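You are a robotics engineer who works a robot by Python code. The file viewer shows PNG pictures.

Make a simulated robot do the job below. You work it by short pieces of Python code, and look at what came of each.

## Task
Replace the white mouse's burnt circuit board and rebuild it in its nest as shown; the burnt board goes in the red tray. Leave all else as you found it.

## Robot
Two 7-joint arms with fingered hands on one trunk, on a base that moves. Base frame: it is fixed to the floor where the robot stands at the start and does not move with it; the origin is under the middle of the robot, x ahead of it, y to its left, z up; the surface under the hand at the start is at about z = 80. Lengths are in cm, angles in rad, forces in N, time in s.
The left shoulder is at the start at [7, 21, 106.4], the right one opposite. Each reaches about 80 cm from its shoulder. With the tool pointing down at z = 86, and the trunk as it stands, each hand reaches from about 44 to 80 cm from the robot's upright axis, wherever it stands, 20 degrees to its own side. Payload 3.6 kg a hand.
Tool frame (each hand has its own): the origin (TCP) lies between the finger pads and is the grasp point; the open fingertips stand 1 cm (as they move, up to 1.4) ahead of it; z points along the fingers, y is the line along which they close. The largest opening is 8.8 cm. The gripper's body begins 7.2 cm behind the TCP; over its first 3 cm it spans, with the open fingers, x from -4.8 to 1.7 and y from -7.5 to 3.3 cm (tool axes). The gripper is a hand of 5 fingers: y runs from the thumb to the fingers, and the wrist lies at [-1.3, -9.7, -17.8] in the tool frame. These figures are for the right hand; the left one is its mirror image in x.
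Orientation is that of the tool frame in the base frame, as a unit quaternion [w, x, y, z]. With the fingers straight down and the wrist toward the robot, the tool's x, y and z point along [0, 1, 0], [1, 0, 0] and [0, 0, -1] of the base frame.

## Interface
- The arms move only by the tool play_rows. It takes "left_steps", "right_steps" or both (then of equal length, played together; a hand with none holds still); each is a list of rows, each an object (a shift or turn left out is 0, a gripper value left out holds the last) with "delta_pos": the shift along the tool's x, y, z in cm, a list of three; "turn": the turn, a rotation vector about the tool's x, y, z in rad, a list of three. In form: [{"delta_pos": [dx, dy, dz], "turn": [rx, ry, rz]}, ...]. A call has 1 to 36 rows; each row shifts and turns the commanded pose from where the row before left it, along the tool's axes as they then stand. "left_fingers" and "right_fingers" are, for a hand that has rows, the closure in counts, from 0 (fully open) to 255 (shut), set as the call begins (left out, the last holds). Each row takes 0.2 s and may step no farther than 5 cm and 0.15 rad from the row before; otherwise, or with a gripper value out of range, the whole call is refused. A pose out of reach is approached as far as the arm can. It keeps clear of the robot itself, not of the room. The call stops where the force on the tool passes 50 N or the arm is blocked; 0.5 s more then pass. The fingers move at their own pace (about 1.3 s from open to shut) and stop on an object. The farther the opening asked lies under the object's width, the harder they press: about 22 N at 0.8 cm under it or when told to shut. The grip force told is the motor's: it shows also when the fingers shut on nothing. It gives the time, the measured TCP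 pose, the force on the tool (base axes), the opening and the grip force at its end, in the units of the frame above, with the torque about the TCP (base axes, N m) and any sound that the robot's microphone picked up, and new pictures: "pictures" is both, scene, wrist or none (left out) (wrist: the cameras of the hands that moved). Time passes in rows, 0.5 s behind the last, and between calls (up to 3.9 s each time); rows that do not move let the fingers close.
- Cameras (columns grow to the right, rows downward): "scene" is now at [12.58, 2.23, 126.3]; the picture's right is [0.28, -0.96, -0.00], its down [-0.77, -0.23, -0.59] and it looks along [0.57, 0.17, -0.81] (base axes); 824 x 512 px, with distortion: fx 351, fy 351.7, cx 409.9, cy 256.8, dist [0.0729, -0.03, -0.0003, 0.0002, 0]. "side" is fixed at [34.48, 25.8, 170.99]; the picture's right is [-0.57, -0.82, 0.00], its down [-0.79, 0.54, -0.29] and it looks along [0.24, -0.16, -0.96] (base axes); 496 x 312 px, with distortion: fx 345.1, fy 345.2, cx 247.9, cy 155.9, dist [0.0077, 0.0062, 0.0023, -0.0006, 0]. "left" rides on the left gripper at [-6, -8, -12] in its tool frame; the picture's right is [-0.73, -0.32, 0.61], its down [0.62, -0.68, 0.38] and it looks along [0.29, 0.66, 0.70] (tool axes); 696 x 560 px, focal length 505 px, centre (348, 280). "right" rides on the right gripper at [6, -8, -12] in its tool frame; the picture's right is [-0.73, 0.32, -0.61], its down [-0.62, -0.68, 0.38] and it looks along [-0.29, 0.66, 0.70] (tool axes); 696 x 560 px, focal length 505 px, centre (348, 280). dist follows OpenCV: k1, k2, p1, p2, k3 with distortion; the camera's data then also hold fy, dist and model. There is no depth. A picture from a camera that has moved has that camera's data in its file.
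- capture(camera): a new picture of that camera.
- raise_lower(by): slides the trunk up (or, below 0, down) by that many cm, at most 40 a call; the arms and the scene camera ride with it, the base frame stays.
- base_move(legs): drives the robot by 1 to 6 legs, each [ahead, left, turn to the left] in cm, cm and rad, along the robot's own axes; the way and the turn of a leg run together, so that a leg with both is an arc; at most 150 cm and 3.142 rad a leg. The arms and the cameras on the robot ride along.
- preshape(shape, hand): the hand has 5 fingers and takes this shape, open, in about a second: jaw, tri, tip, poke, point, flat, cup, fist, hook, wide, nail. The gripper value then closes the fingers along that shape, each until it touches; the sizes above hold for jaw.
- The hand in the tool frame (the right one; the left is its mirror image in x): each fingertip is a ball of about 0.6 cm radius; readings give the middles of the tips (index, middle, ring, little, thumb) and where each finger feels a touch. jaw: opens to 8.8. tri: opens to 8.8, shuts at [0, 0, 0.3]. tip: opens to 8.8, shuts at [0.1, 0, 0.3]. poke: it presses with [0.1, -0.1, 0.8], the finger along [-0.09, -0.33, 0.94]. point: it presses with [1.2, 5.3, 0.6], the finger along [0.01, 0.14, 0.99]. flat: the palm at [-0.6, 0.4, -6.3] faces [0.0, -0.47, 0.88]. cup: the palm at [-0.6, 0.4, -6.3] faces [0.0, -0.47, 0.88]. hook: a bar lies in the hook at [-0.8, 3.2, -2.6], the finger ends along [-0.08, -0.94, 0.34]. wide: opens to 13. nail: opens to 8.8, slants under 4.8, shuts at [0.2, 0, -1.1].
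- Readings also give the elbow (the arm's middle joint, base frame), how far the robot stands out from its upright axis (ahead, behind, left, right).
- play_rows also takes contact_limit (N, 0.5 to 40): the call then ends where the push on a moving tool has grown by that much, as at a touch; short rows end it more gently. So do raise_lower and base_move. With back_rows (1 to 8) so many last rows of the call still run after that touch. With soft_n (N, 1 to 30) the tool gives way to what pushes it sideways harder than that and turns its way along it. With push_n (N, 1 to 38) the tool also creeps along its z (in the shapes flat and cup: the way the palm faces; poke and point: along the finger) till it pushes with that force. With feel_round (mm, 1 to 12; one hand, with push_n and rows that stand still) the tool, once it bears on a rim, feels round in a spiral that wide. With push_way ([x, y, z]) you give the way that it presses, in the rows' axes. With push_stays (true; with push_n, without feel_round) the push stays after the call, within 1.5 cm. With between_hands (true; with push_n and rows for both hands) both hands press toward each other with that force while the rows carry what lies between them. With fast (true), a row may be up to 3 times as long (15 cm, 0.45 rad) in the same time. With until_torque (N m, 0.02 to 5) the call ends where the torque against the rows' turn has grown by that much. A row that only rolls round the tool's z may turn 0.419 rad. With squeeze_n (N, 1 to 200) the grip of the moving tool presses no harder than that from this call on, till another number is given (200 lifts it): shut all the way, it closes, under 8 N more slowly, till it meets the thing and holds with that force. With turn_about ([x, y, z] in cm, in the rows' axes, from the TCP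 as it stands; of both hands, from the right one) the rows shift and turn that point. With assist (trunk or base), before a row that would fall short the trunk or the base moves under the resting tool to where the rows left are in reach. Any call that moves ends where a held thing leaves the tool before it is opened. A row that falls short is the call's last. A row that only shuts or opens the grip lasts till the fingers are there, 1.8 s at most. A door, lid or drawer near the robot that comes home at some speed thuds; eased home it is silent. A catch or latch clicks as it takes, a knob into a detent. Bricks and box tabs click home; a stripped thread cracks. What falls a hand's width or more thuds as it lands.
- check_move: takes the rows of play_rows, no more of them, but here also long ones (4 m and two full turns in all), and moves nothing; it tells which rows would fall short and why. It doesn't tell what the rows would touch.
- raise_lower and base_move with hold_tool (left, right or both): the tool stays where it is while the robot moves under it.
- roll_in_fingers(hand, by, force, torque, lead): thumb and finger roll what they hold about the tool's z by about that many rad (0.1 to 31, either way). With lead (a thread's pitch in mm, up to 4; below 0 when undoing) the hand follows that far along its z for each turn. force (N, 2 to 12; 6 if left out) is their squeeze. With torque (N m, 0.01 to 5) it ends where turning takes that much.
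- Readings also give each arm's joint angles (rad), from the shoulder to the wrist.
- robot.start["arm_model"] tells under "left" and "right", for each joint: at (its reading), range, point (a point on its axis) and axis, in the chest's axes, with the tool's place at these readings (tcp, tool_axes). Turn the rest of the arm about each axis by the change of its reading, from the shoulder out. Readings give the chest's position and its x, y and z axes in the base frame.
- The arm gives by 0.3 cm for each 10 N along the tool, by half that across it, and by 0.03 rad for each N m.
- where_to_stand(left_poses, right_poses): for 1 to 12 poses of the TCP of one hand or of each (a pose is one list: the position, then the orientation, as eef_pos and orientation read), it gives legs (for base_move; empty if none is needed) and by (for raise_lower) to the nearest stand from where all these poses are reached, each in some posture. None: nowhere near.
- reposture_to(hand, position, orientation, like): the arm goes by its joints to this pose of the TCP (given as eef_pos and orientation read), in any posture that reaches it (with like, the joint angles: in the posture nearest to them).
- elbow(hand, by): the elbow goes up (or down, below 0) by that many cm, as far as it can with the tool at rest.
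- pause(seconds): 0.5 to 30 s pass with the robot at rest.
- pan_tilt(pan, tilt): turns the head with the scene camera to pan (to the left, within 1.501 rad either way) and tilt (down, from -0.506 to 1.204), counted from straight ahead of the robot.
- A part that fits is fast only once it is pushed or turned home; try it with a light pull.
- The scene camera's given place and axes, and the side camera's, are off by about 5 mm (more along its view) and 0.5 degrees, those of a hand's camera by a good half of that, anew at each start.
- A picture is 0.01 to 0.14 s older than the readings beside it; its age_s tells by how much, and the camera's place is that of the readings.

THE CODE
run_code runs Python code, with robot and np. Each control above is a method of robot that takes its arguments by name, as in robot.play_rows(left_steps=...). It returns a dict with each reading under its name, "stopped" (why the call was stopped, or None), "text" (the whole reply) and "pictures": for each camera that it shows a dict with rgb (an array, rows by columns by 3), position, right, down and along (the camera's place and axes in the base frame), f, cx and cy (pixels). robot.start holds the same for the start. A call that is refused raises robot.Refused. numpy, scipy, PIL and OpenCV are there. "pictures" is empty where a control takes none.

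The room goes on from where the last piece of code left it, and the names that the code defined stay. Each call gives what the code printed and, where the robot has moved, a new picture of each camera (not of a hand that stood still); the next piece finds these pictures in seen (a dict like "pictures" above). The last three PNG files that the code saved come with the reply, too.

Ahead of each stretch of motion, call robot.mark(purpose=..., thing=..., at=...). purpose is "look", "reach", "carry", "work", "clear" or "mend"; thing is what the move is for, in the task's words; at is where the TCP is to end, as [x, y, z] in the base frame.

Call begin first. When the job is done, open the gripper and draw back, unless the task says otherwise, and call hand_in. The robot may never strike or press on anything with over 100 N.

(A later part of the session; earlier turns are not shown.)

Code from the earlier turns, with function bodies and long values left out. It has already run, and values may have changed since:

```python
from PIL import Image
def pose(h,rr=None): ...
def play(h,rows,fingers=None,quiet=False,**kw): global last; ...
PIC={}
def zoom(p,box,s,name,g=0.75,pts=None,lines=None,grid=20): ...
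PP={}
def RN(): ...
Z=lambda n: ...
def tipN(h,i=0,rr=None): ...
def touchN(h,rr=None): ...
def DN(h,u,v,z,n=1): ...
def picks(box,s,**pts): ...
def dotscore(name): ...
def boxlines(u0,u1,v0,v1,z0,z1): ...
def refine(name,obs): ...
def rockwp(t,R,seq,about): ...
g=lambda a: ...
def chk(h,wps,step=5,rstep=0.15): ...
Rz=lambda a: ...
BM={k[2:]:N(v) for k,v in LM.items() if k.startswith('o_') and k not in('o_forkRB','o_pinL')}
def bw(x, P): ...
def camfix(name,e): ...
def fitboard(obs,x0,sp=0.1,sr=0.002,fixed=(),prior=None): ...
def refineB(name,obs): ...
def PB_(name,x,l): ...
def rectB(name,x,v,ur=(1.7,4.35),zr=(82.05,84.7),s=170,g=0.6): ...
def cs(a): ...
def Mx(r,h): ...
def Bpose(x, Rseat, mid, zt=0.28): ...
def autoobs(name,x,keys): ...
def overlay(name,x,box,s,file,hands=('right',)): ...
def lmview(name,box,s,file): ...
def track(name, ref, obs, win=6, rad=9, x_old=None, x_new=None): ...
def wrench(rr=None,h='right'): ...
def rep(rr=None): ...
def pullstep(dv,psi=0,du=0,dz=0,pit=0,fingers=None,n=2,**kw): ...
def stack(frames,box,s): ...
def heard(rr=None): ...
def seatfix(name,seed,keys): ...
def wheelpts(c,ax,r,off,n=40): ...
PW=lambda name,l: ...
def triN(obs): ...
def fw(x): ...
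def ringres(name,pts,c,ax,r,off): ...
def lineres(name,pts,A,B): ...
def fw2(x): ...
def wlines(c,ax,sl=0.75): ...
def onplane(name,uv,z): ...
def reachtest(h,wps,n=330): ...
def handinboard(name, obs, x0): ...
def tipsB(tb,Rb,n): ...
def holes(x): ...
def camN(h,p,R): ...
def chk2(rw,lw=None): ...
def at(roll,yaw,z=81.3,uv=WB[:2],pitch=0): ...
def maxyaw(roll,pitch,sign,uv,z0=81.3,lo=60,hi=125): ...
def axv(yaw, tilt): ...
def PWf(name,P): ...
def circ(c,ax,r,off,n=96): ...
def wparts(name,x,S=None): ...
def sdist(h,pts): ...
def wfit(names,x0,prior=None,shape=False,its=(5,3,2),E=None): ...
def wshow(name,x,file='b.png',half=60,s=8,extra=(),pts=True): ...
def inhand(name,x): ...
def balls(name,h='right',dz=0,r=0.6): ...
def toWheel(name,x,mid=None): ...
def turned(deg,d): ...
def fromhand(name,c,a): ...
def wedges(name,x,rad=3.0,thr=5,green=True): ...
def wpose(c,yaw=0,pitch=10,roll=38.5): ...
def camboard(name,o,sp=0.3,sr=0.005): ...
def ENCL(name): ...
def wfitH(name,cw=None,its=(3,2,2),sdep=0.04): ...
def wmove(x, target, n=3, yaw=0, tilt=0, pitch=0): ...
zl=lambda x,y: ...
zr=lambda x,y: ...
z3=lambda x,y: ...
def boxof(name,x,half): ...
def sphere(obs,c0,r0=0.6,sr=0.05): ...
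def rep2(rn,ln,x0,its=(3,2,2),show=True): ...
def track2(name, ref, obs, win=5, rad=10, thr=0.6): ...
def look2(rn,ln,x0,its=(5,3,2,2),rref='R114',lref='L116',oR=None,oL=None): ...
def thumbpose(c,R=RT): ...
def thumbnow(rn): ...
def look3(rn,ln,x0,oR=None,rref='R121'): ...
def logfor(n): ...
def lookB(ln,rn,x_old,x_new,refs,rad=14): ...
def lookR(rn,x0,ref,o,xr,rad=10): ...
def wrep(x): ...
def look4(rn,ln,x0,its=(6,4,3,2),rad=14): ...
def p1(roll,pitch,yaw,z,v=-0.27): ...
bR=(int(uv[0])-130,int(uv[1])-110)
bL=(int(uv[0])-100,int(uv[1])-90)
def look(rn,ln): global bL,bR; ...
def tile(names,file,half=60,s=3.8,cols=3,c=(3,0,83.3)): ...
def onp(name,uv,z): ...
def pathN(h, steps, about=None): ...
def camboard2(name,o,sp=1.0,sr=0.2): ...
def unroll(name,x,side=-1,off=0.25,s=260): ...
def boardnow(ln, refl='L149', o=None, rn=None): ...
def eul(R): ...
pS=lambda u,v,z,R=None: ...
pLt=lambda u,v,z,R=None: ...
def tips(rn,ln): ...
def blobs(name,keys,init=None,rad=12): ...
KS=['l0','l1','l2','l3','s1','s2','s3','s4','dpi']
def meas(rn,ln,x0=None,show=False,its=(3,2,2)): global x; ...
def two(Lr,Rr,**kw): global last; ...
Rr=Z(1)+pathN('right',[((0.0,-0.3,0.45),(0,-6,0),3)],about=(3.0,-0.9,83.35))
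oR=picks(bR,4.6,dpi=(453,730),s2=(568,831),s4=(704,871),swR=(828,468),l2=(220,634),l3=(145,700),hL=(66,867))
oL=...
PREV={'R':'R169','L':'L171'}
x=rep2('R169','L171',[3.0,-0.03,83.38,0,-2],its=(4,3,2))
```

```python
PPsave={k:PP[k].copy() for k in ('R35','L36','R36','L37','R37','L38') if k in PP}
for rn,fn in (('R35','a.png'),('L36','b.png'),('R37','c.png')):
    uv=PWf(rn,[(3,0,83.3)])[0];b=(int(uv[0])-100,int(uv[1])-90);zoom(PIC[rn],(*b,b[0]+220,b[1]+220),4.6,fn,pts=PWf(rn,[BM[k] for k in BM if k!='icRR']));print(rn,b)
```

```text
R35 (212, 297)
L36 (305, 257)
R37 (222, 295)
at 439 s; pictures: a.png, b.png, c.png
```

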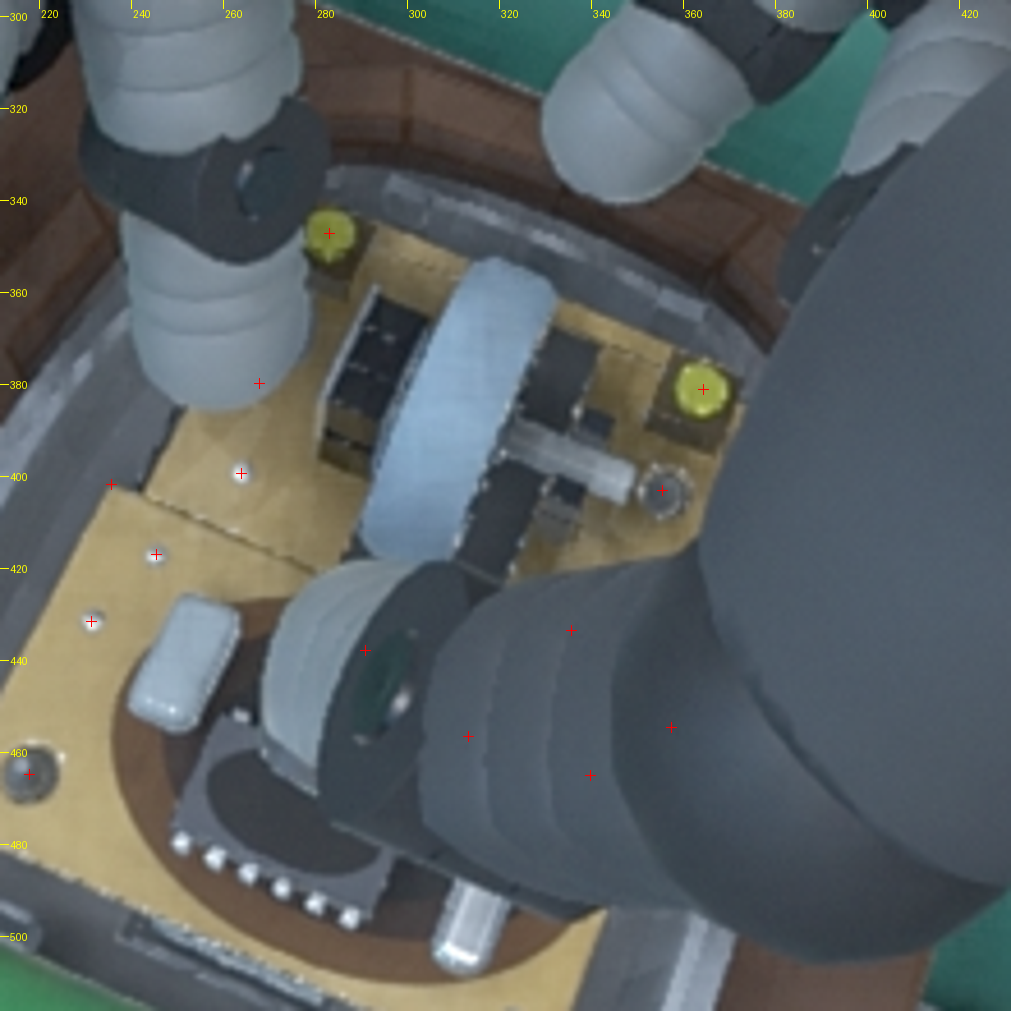

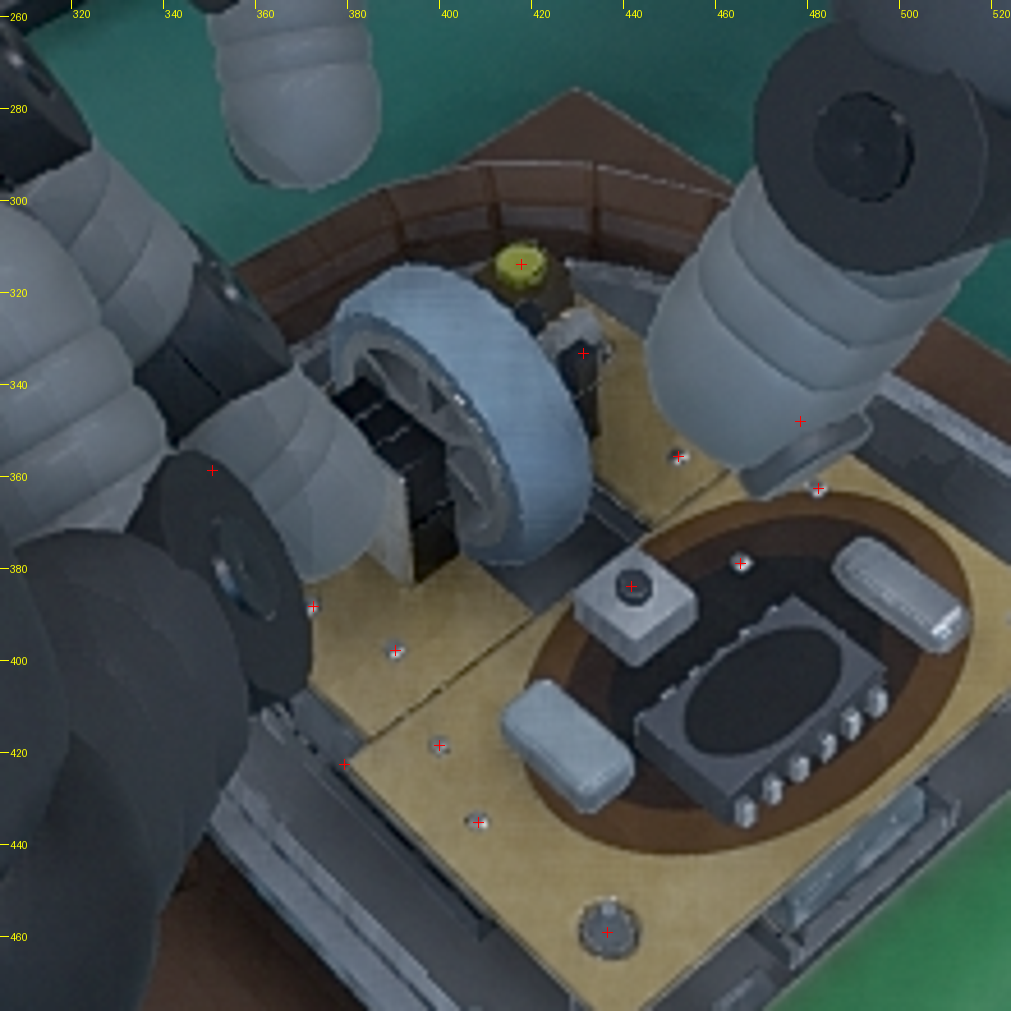

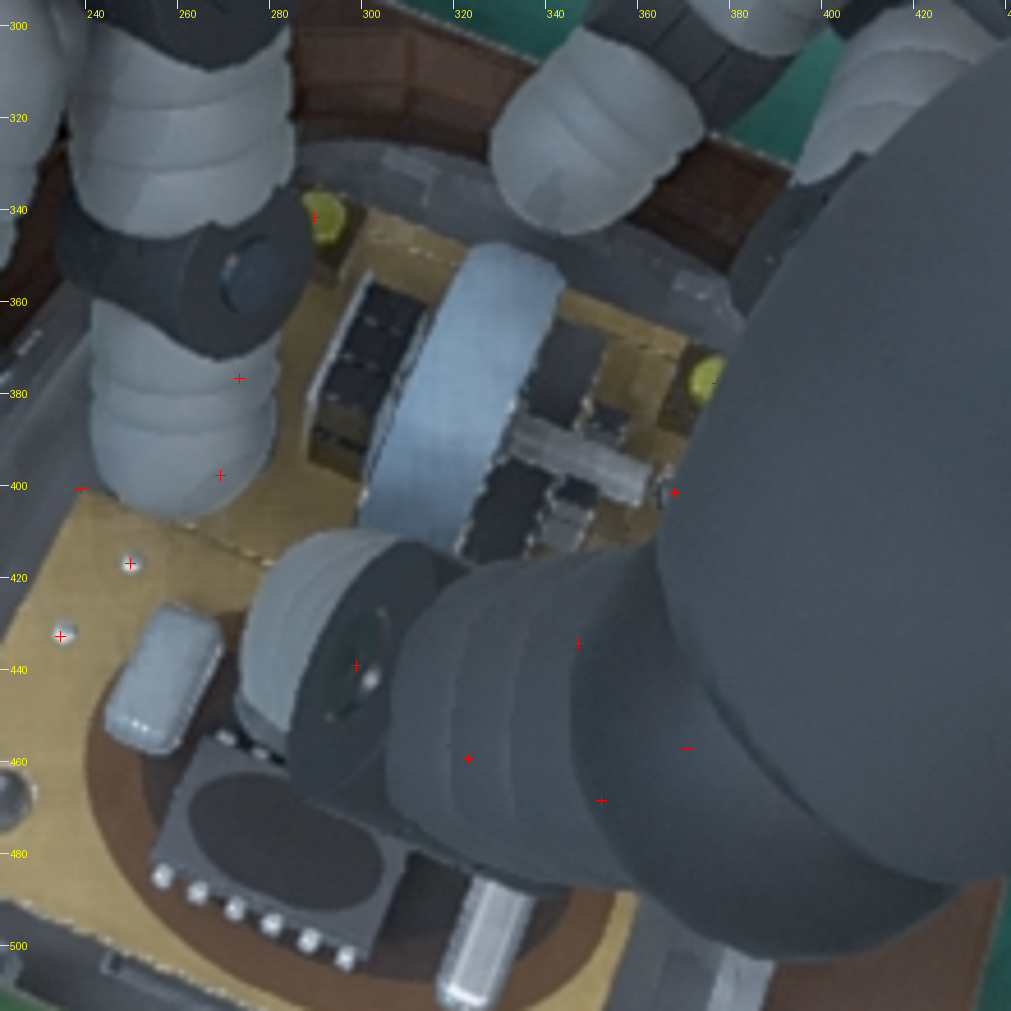

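```python
xo=wfit(['R35','L36'],[3.03,0.05,83.33,0,0],its=(4,3,2));wrep(xo)
wshow('R35',xo,'a.png',half=55,s=8.5,extra=ENCL('R35'),pts=False)
xo2=wfit(['R36','L37'],[3.03,0.05,83.33,0,0],its=(4,3,2));wrep(xo2)
wshow('L36',xo,'b.png',half=55,s=8.5,extra=ENCL('L36'),pts=False)
# the burnt board's encoder, seen in the red tray
zoom(PIC['R166'],(0,20,90,130),9,'c.png',g=0.6)
```

```text
wheel [ 3.    0.07 83.37  0.31  0.32] sd [0.   0.   0.01 0.21 0.23] rms px 0.48 {'R35': {'t': 69, 'l': 54, 's': 0}, 'L36': {'t': 65, 'l': 16, 's': 0}}
  tip [ 2.99  0.8  83.38] end [ 3.   -1.29 83.36] at fork [ 3.   -0.85 83.37]
wheel [ 3.02  0.05 83.36 -0.11 -0.65] sd [0.   0.   0.01 0.17 0.21] rms px 0.42 {'R36': {'t': 69, 'l': 54, 's': 0}, 'L37': {'t': 67, 'l': 19, 's': 0}}
  tip [ 3.02  0.78 83.35] end [ 3.02 -1.31 83.37] at fork [ 3.02 -0.85 83.37]
at 439 s; pictures: a.png, b.png, c.png
```

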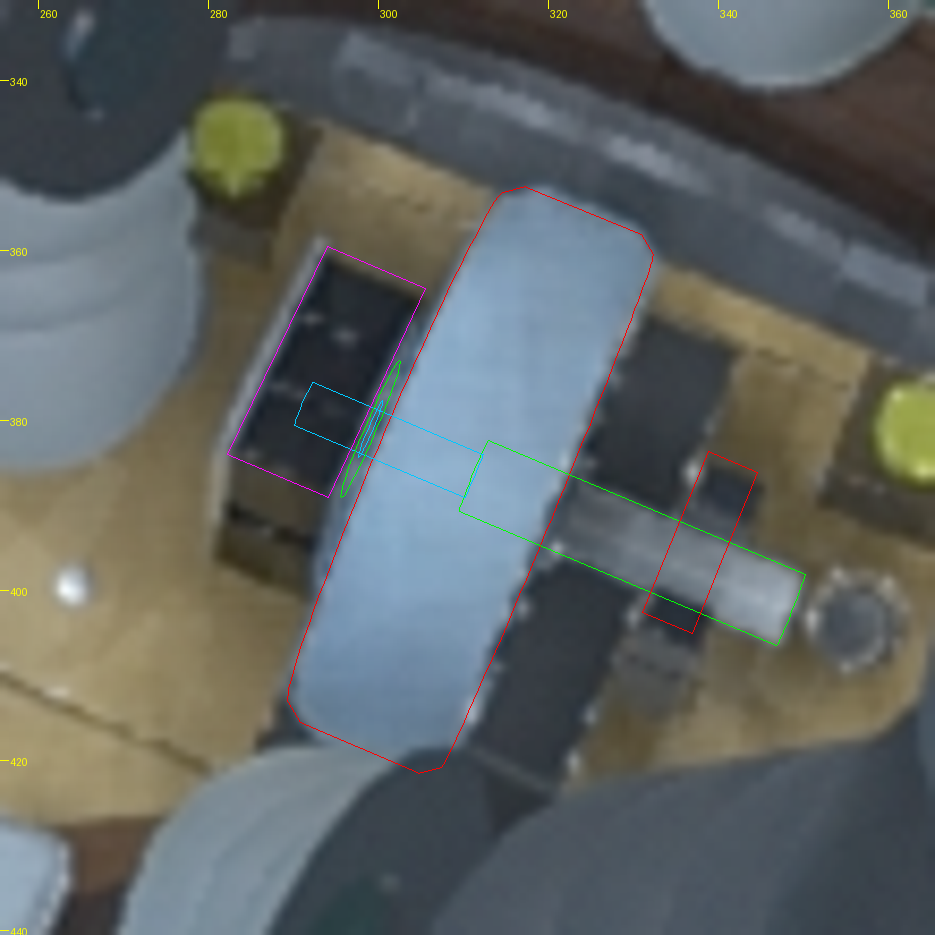

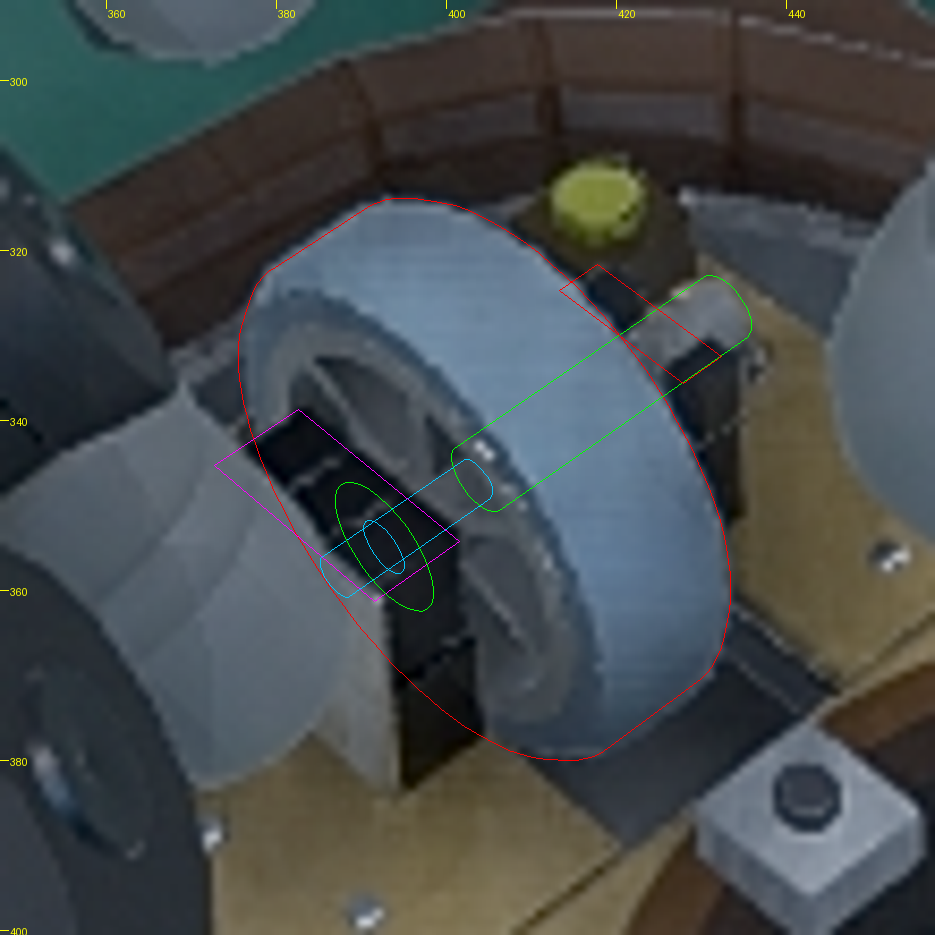

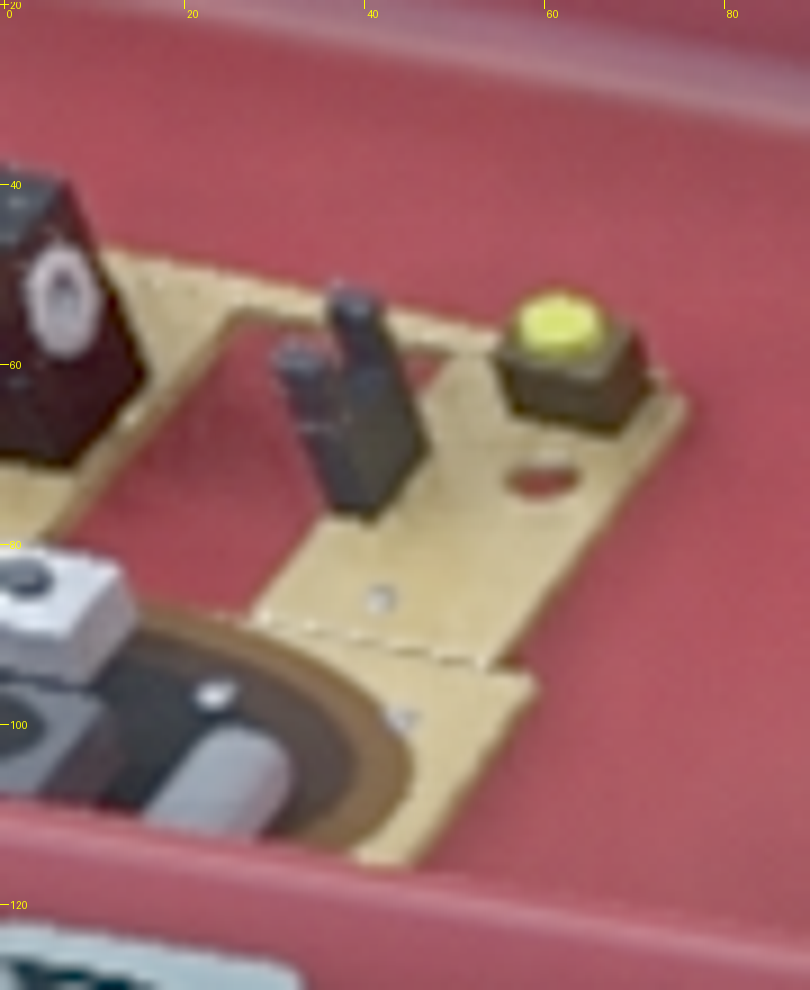

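```python
robot.mark(purpose='work',thing='wheel',at=[float(a) for a in pose('right')[0]+RN()@np.array([-0.3,0.22,-0.12])])
Rr=pathN('right',[((-0.38,0.0,0.3),(0,0,0),2),((-0.38,0.22,0.28),(0,0,0),2),((-0.3,0.25,-0.12),(0,0,0),3)])
play('right',Rr+Z(1),contact_limit=6,quiet=True);rep()
look('R170','L172')
oL=picks(bL,4.6,dpi=(531,622),s2=(674,632),s4=(793,578),s3=(946,778),stR=(813,504),hL=(354,964),l3=(277,816))
PP['L172']=PP['L171'].copy()
a=unroll('L171',x,side=1,s=450,off=0.3);b=unroll('L172',x,side=1,s=450,off=0.3);M=Image.new('RGB',(900,450));M.paste(a,(0,0));M.paste(b,(450,0));M.save('c.png')
```

```text
F [-0.1 -0.6 -0.1] Mmid [ 4.6 -2.2 -1. ] gap 1.45 grip 3.2 I [ 3.9  -0.68 83.67] T [ 2.07 -0.79 83.67] | touch [(0, [-0.4, 0.18, -0.1]), (4, [-0.04, 0.64, -0.03])] | L [-4.4 -2.8 11.1] [] None
(174, 260) (297, 250)
at 441 s; pictures: scene, right, side, a.png, b.png, c.png
```

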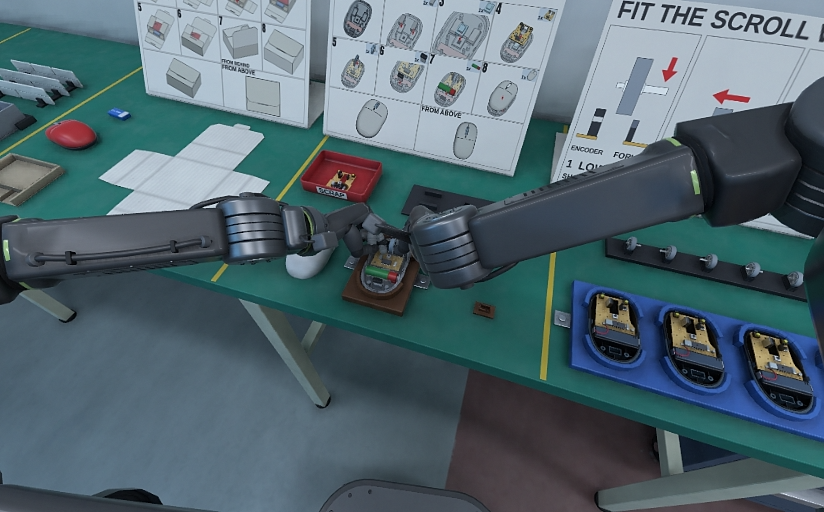

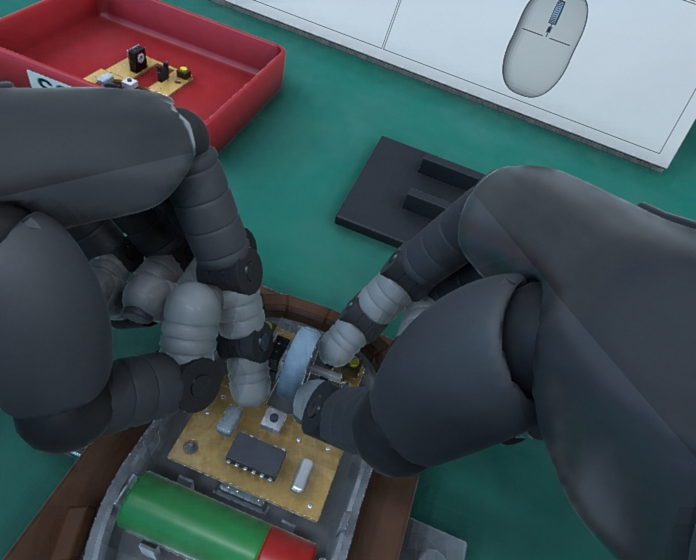

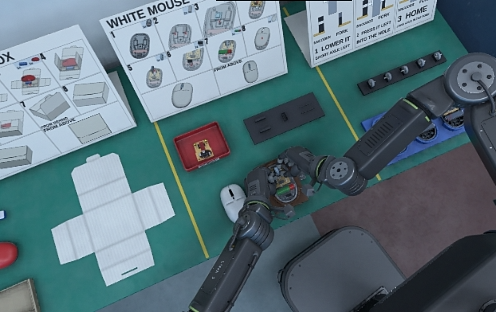

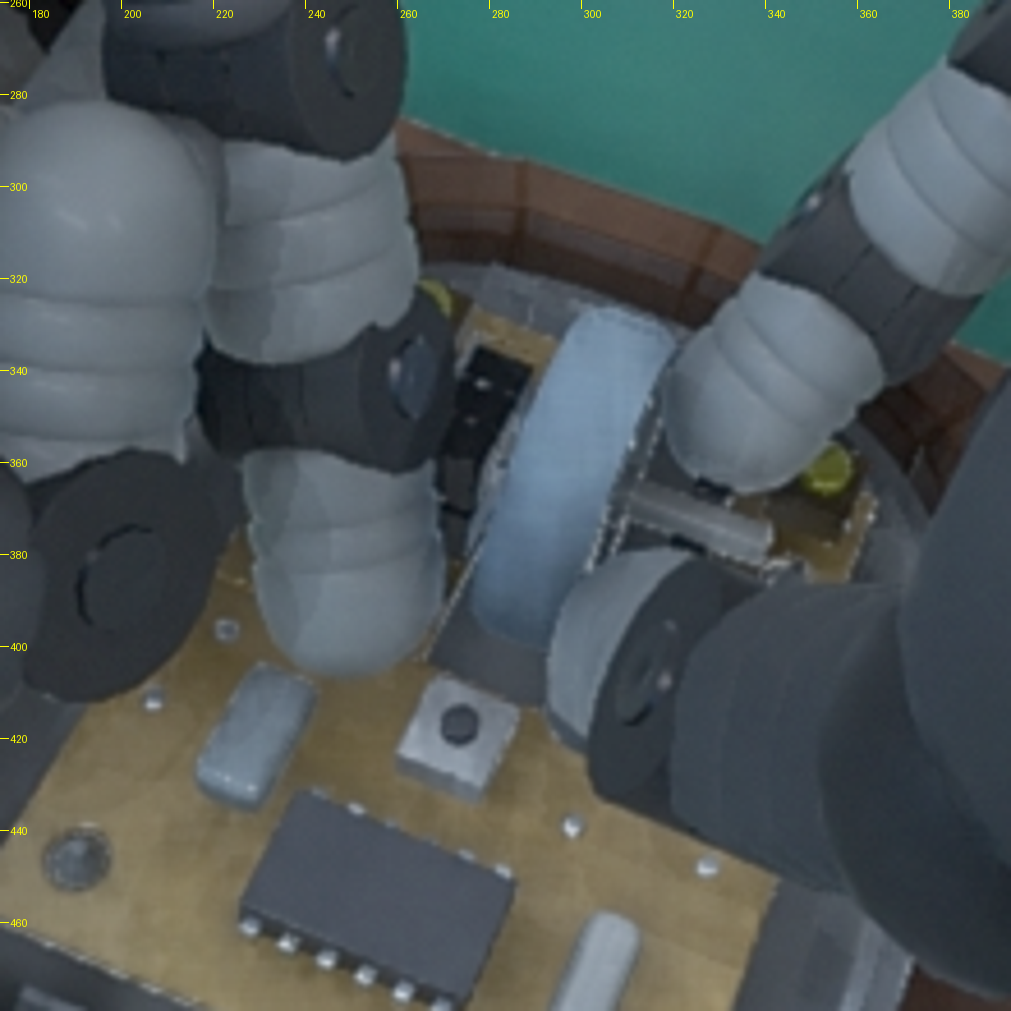

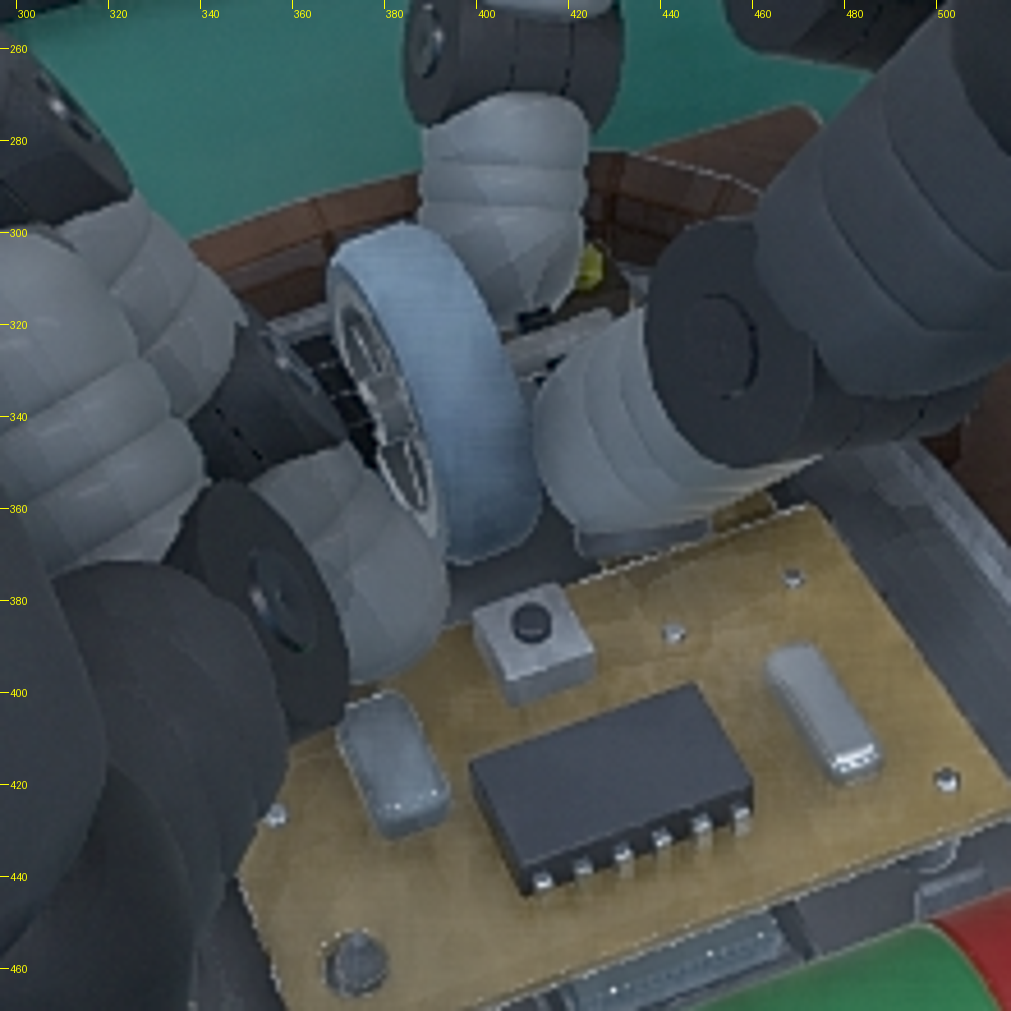

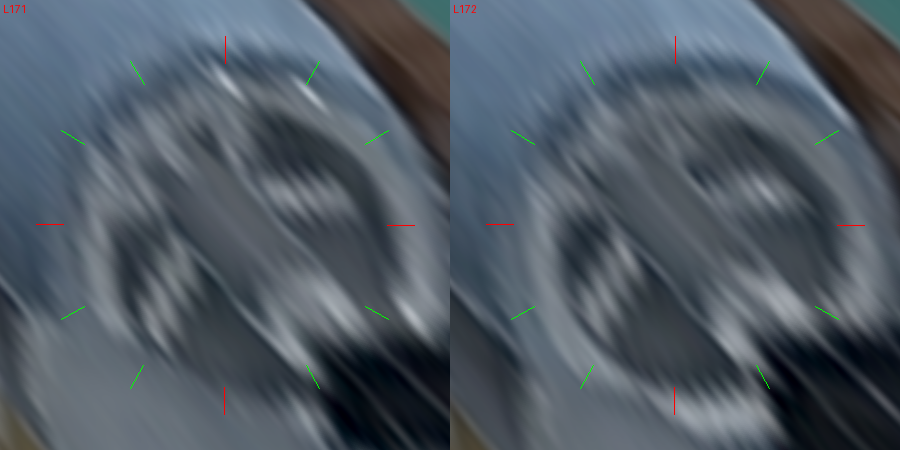

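```python
look('R171','L173')
Image.fromarray(PIC['L173']['rgb']).save('c.png')
rep(); print(touchN('left')); print('left tips',[tipN('left',i).round(2) for i in range(5)]); print('right tips',[tipN('right',i).round(2) for i in range(5)])
print(x)
```

```text
(174, 260) (297, 250)
F [-0.1 -0.6 -0.1] Mmid [ 4.6 -2.2 -1. ] gap 1.45 grip 3.2 I [ 3.9  -0.68 83.67] T [ 2.07 -0.79 83.67] | touch [(0, [-0.4, 0.18, -0.1]), (4, [-0.04, 0.64, -0.03])] | L [-4.4 -2.8 11.1] [] None
[(0, [1.82, 1.26, 82.57], [0.13, -0.0, -0.75])]
left tips [array([ 1.69,  1.26, 83.32]), array([ 1.77,  4.38, 85.75]), array([ 1.4 ,  5.83, 85.53]), array([ 1.37,  7.13, 85.3 ]), array([ 1.69,  3.05, 86.08])]
right tips [array([ 3.9 , -0.68, 83.67]), array([ 2.75, -3.48, 87.29]), array([ 2.32, -5.01, 87.11]), array([ 2.21, -6.04, 87.25]), array([ 2.07, -0.79, 83.67])]
[ 3.03 -0.03 83.35  1.22 -1.53]
at 441 s; pictures: a.png, b.png, c.png
```

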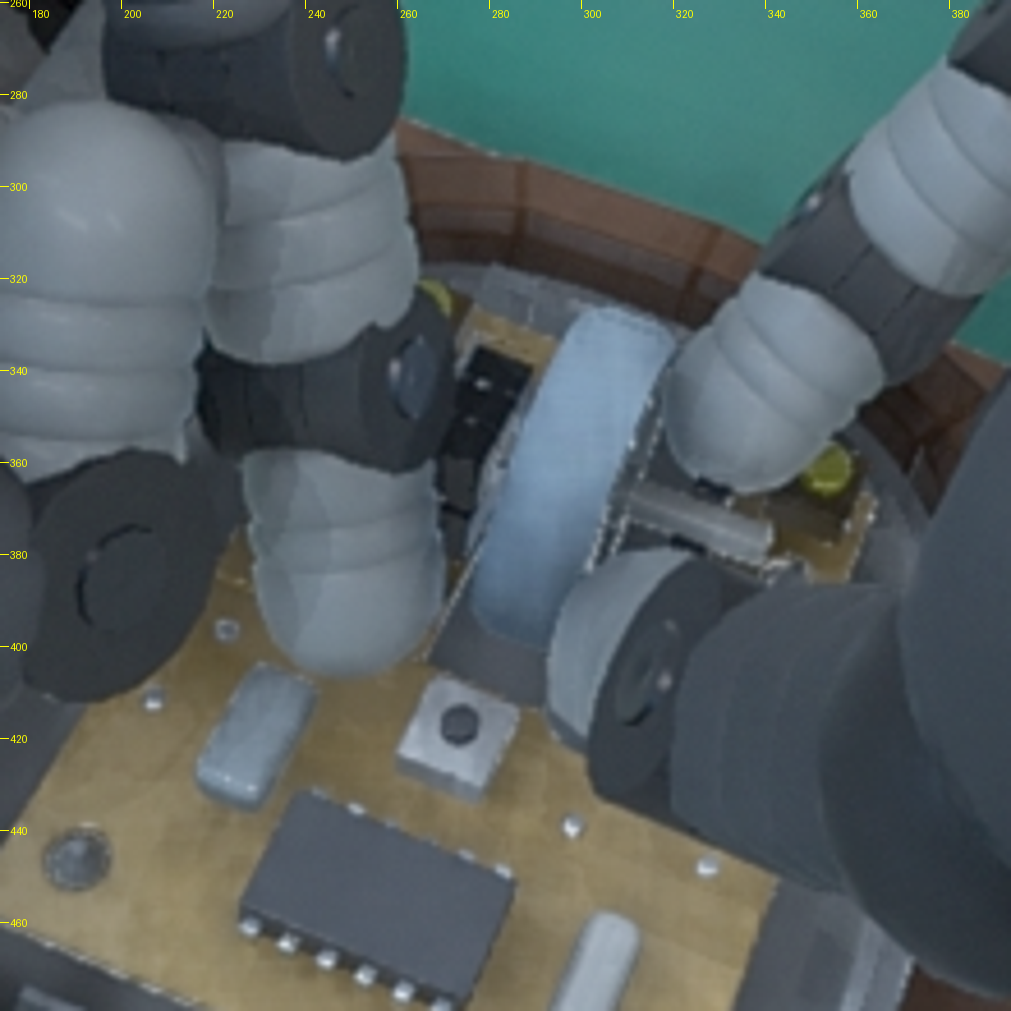

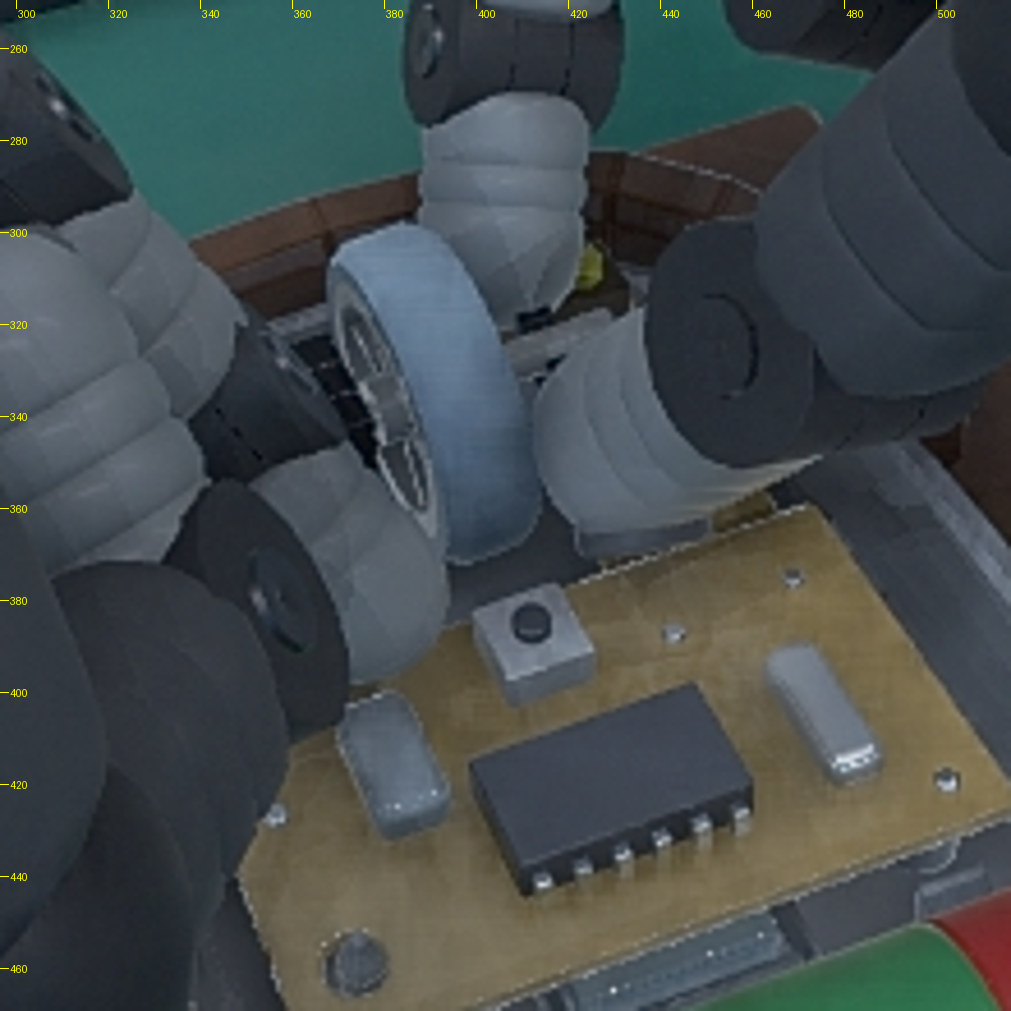

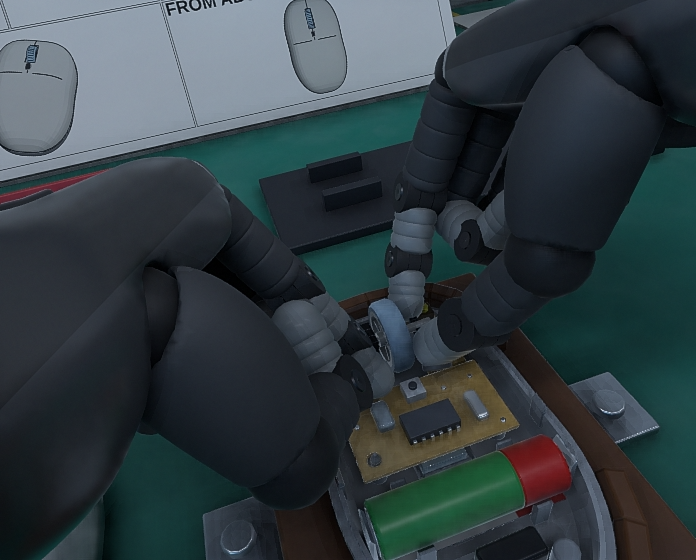

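```python
robot.mark(purpose='work',thing='wheel: light pull to check the fit',at=[float(a) for a in pose('left')[0]+RN()@np.array([0,-0.4,0.15])])
two(DN('left',-0.05,-0.08,0.15,3),DN('right',0,-0.4,0.1,3),right_fingers=205)
look('R172','L174')
print('left tip',tipN('left').round(2))
```

```text
F [-0.1  0.6  0.1] Mmid [-1.3  0.8 -3. ] gap 1.88 grip 0.1 I [ 4.55 -1.03 83.54] T [ 1.51 -1.02 83.65] | touch [] | L [-2.4 -1.9  6.8] [] None
   left [(0, [1.95, 1.13, 82.48], [0.13, 0.08, -0.76])]
(162, 253) (297, 250)
left tip [ 1.81  1.05 83.24]
at 442 s; pictures: scene, right, side, a.png, b.png
```

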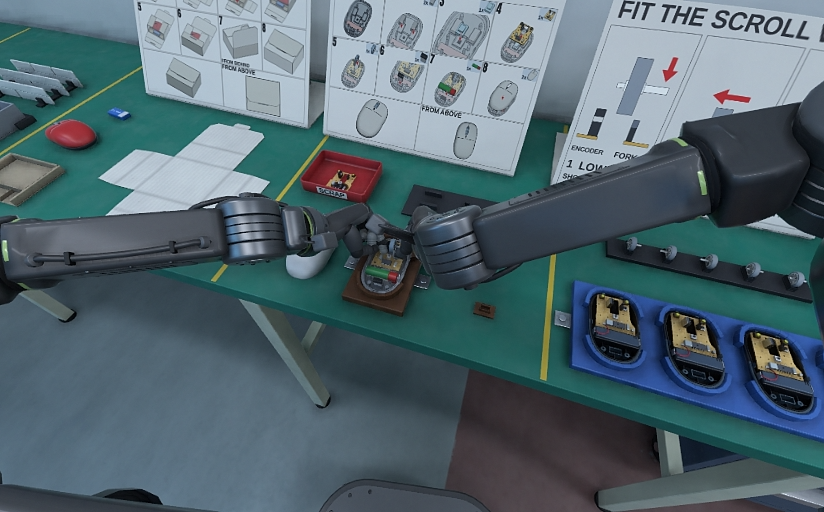

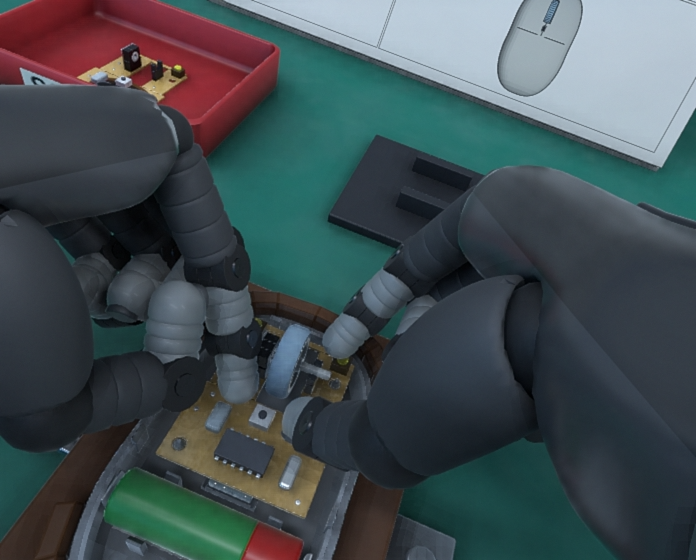

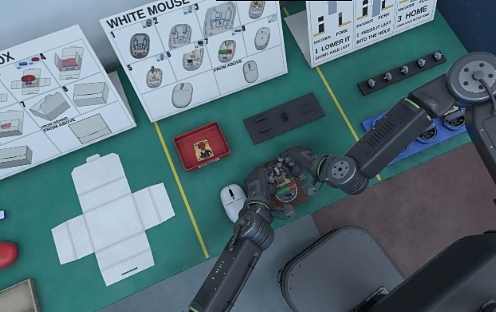

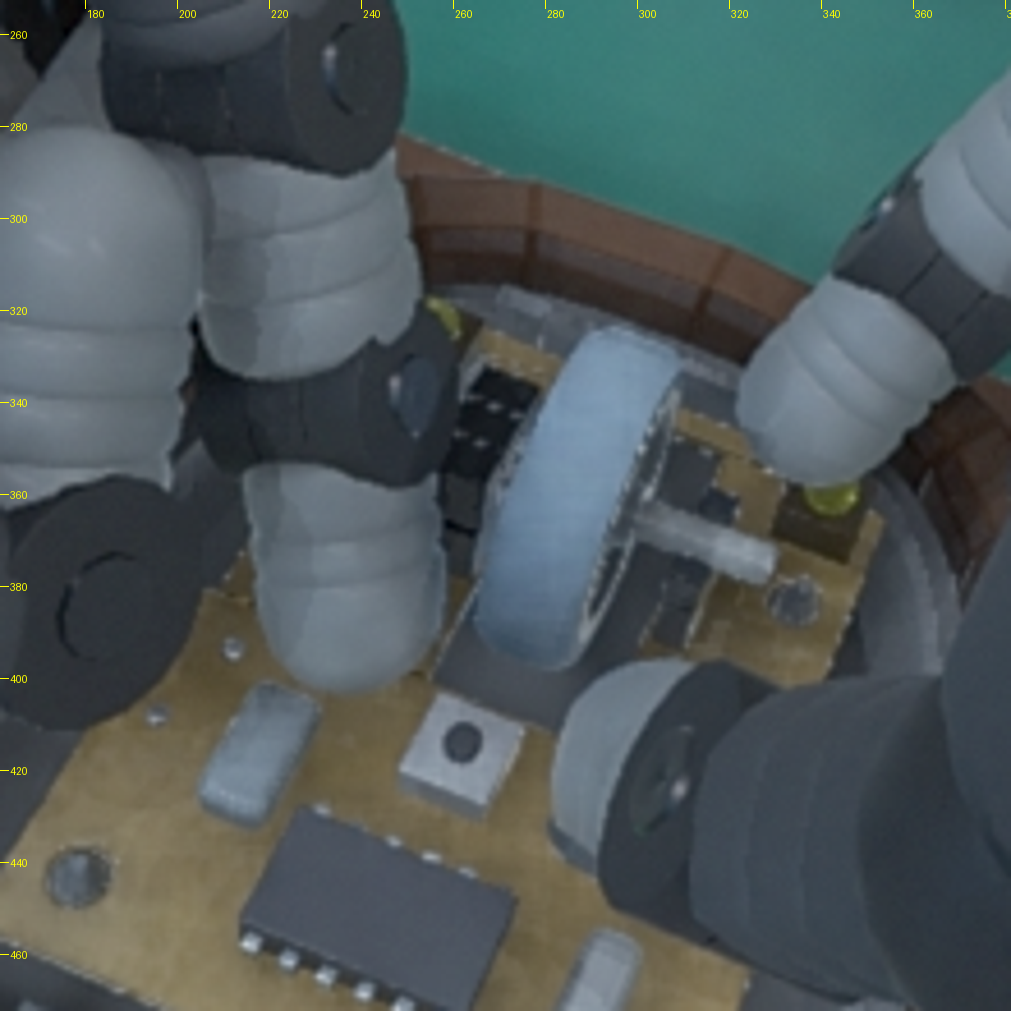

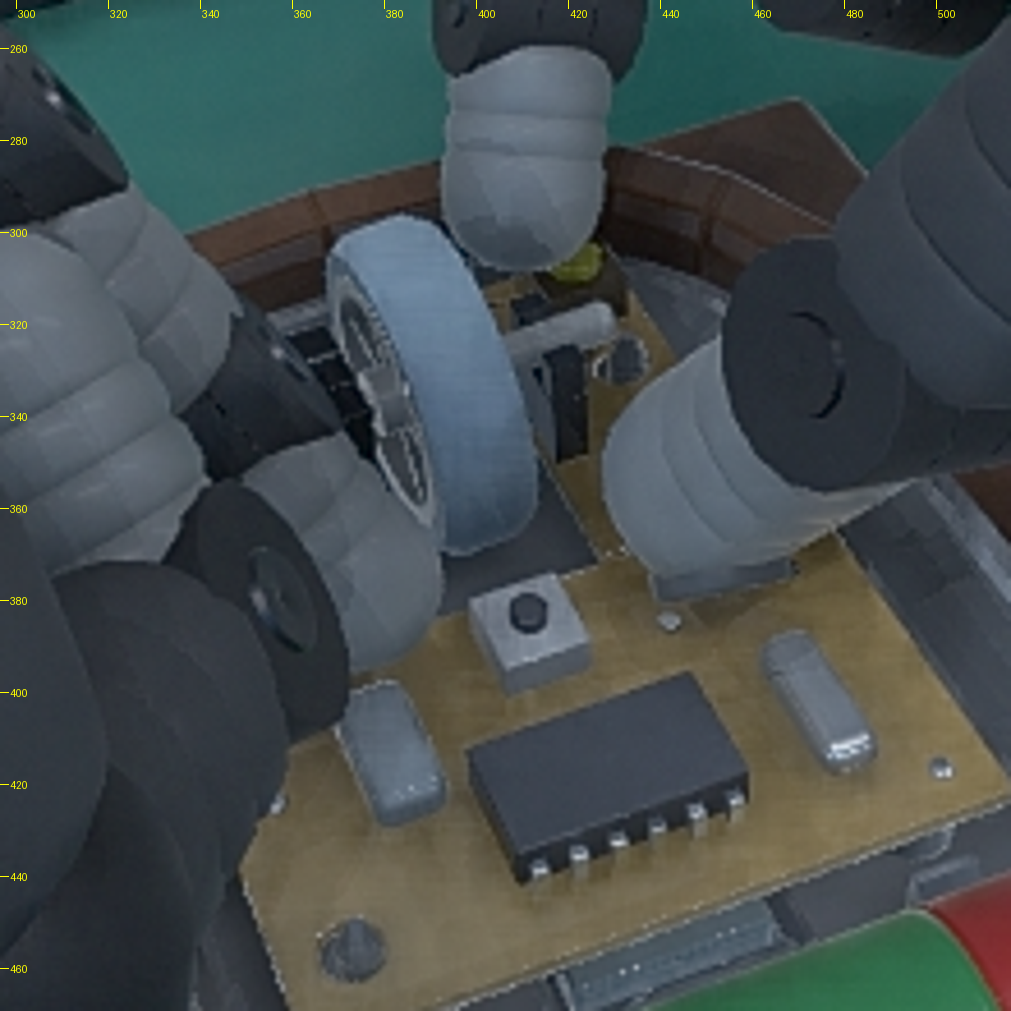

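```python
print(KS,PREV,list(BM.keys()))
try:
    meas('R172','L174',np.array([3.03,-0.03,83.35,1.22,-1.53]))
except Exception as e: print('err',e)
x_base=x.copy()
```

```text
['l0', 'l1', 'l2', 'l3', 's1', 's2', 's3', 's4', 'dpi'] {'R': 'R169', 'L': 'L171'} ['swR', 'dpi', 's1', 's2', 'stR', 'RR', 'RL', 's3', 's4', 'stL', 'swL', 'l1', 'l2', 'l3', 'hL', 'hR', 'l0', 'icRR']
R172 [-0.1  -0.04 -0.25] [ 0.07 -1.01  0.43] {'l2': [0.2, 0.3], 'l3': [-0.2, 0.2], 's2': [1.1, -0.8], 's3': [-0.9, 0.2], 'dpi': [0.0, -0.3]}
L174 [-0.02  0.34  0.04] [-0.69 -1.16 -0.19] {'l1': [0.3, -1.8], 'l3': [0.1, 1.4], 's2': [-0.8, 0.6], 's3': [-0.0, 0.0], 's4': [1.2, -0.1], 'dpi': [-1.2, -0.3]}
wheel [ 2.89 -0.03 83.5   0.07 -2.8 ] sd [0.01 0.   0.01 0.17 0.16] rms px 0.49 {'R172': {'t': 58, 'l': 9, 's': 2}, 'L174': {'t': 78, 'l': 37, 's': 5}}
 tip-hole [-0.15  0.18  0.16] at fork [ 2.89 -0.85 83.54] inhand (array([ 1.08, -0.04,  1.07]), array([ 0.87, -0.01,  0.5 ]))
  tip [ 2.89  0.7  83.46] end [ 2.89 -1.38 83.56] at fork [ 2.89 -0.85 83.54]
at 442 s; pictures: none, as the robot has not moved
```

```python
print({k:np.round(v,2).tolist() for k,v in BM.items()})
for n,b in (('R172',bR),('L174',bL)):
    print(n,{k:((PWf(n,[v])[0]-b)*4.6).round(0).tolist() for k,v in BM.items()})
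```

```text
{'swR': [4.04, -1.54, 83.07], 'dpi': [1.29, 0.02, 82.96], 's1': [2.1, -1.29, 82.61], 's2': [1.11, -0.88, 82.61], 'stR': [1.75, -2.22, 82.56], 'RR': [-0.77, -2.22, 82.55], 'RL': [-0.77, 2.25, 82.55], 's3': [-0.49, -1.88, 82.61], 's4': [1.2, -1.79, 82.62], 'stL': [1.76, 2.24, 82.54], 'swL': [4.03, 1.56, 83.08], 'l1': [2.2, 1.41, 82.61], 'l2': [1.41, 1.7, 82.61], 'l3': [0.8, 1.9, 82.61], 'hL': [-0.28, 1.81, 82.56], 'hR': [3.37, -1.55, 82.56], 'l0': [2.88, 1.59, 82.61], 'icRR': [-0.21, -0.74, 82.85]}
R172 {'swR': [828.0, 491.0], 'dpi': [460.0, 741.0], 's1': [685.0, 737.0], 's2': [571.0, 843.0], 'stR': [794.0, 840.0], 'RR': [651.0, 1217.0], 'RL': [-32.0, 916.0], 's3': [618.0, 1145.0], 's4': [706.0, 886.0], 'stL': [183.0, 578.0], 'swL': [430.0, 325.0], 'l1': [327.0, 569.0], 'l2': [231.0, 648.0], 'l3': [156.0, 714.0], 'hL': [78.0, 872.0], 'hR': [783.0, 603.0], 'l0': [349.0, 481.0], 'icRR': [467.0, 1012.0]}
L174 {'swR': [564.0, 257.0], 'dpi': [521.0, 612.0], 's1': [652.0, 496.0], 's2': [664.0, 623.0], 'stR': [802.0, 494.0], 'RR': [1015.0, 792.0], 'RL': [303.0, 1058.0], 's3': [939.0, 767.0], 's4': [785.0, 567.0], 'stL': [171.0, 711.0], 'swL': [159.0, 385.0], 'l1': [270.0, 612.0], 'l2': [268.0, 719.0], 'l3': [269.0, 806.0], 'hL': [346.0, 956.0], 'hR': [606.0, 367.0], 'l0': [213.0, 547.0], 'icRR': [744.0, 770.0]}
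at 442 s; pictures: none, as the robot has not moved
```

```python
camboard('R172',picks(bR,4.6,dpi=(462,742),l2=(232,647),l3=(156,715),hL=(79,878),hR=(795,601),swR=(832,492),icRR=(469,1012)))
camboard('L174',picks(bL,4.6,dpi=(527,611),s2=(668,621),s3=(941,768),hL=(351,953),hR=(621,360),swR=(576,260),icRR=(748,772),l3=(275,802)))
PREV['R']='R172';PREV['L']='L174'
x=rep2('R172','L174',np.array([3.03,-0.03,83.37,1.22,-1.53]),its=(4,3,2),show=True);wrep(x)
```

```text
R172 [ 0.08  0.05 -0.14] [-0.08 -0.36  0.03] {'dpi': [0.1, -0.1], 'l2': [0.1, 0.4], 'l3': [0.1, 0.1], 'hL': [-0.1, -0.8], 'hR': [-1.4, 0.1], 'swR': [0.2, -0.7], 'icRR': [-0.0, 0.3]}
L174 [ 0.17  0.05 -0.04] [ 0.47 -0.23 -0.1 ] {'dpi': [0.0, 0.0], 's2': [0.5, 0.1], 's3': [0.1, 0.1], 'hL': [-0.2, -0.1], 'hR': [-0.8, 0.5], 'swR': [0.1, -1.6], 'icRR': [-0.3, -0.2], 'l3': [0.3, 0.1]}
wheel [ 3.04 -0.02 83.32  1.62 -1.82] sd [0.01 0.   0.01 0.15 0.19] rms px 0.62 {'R172': {'t': 65, 'l': 55, 's': 2}, 'L174': {'t': 80, 'l': 39, 's': 5}}
 tip-hole [-0.01  0.18 -0.  ] at fork [ 3.07 -0.85 83.34] inhand (array([1.05, 0.08, 1.14]), array([ 0.87, -0.03,  0.49]))
  tip [ 3.02  0.71 83.3 ] end [ 3.08 -1.38 83.36] at fork [ 3.07 -0.85 83.34]
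at 442 s; pictures: a.png, b.png
```

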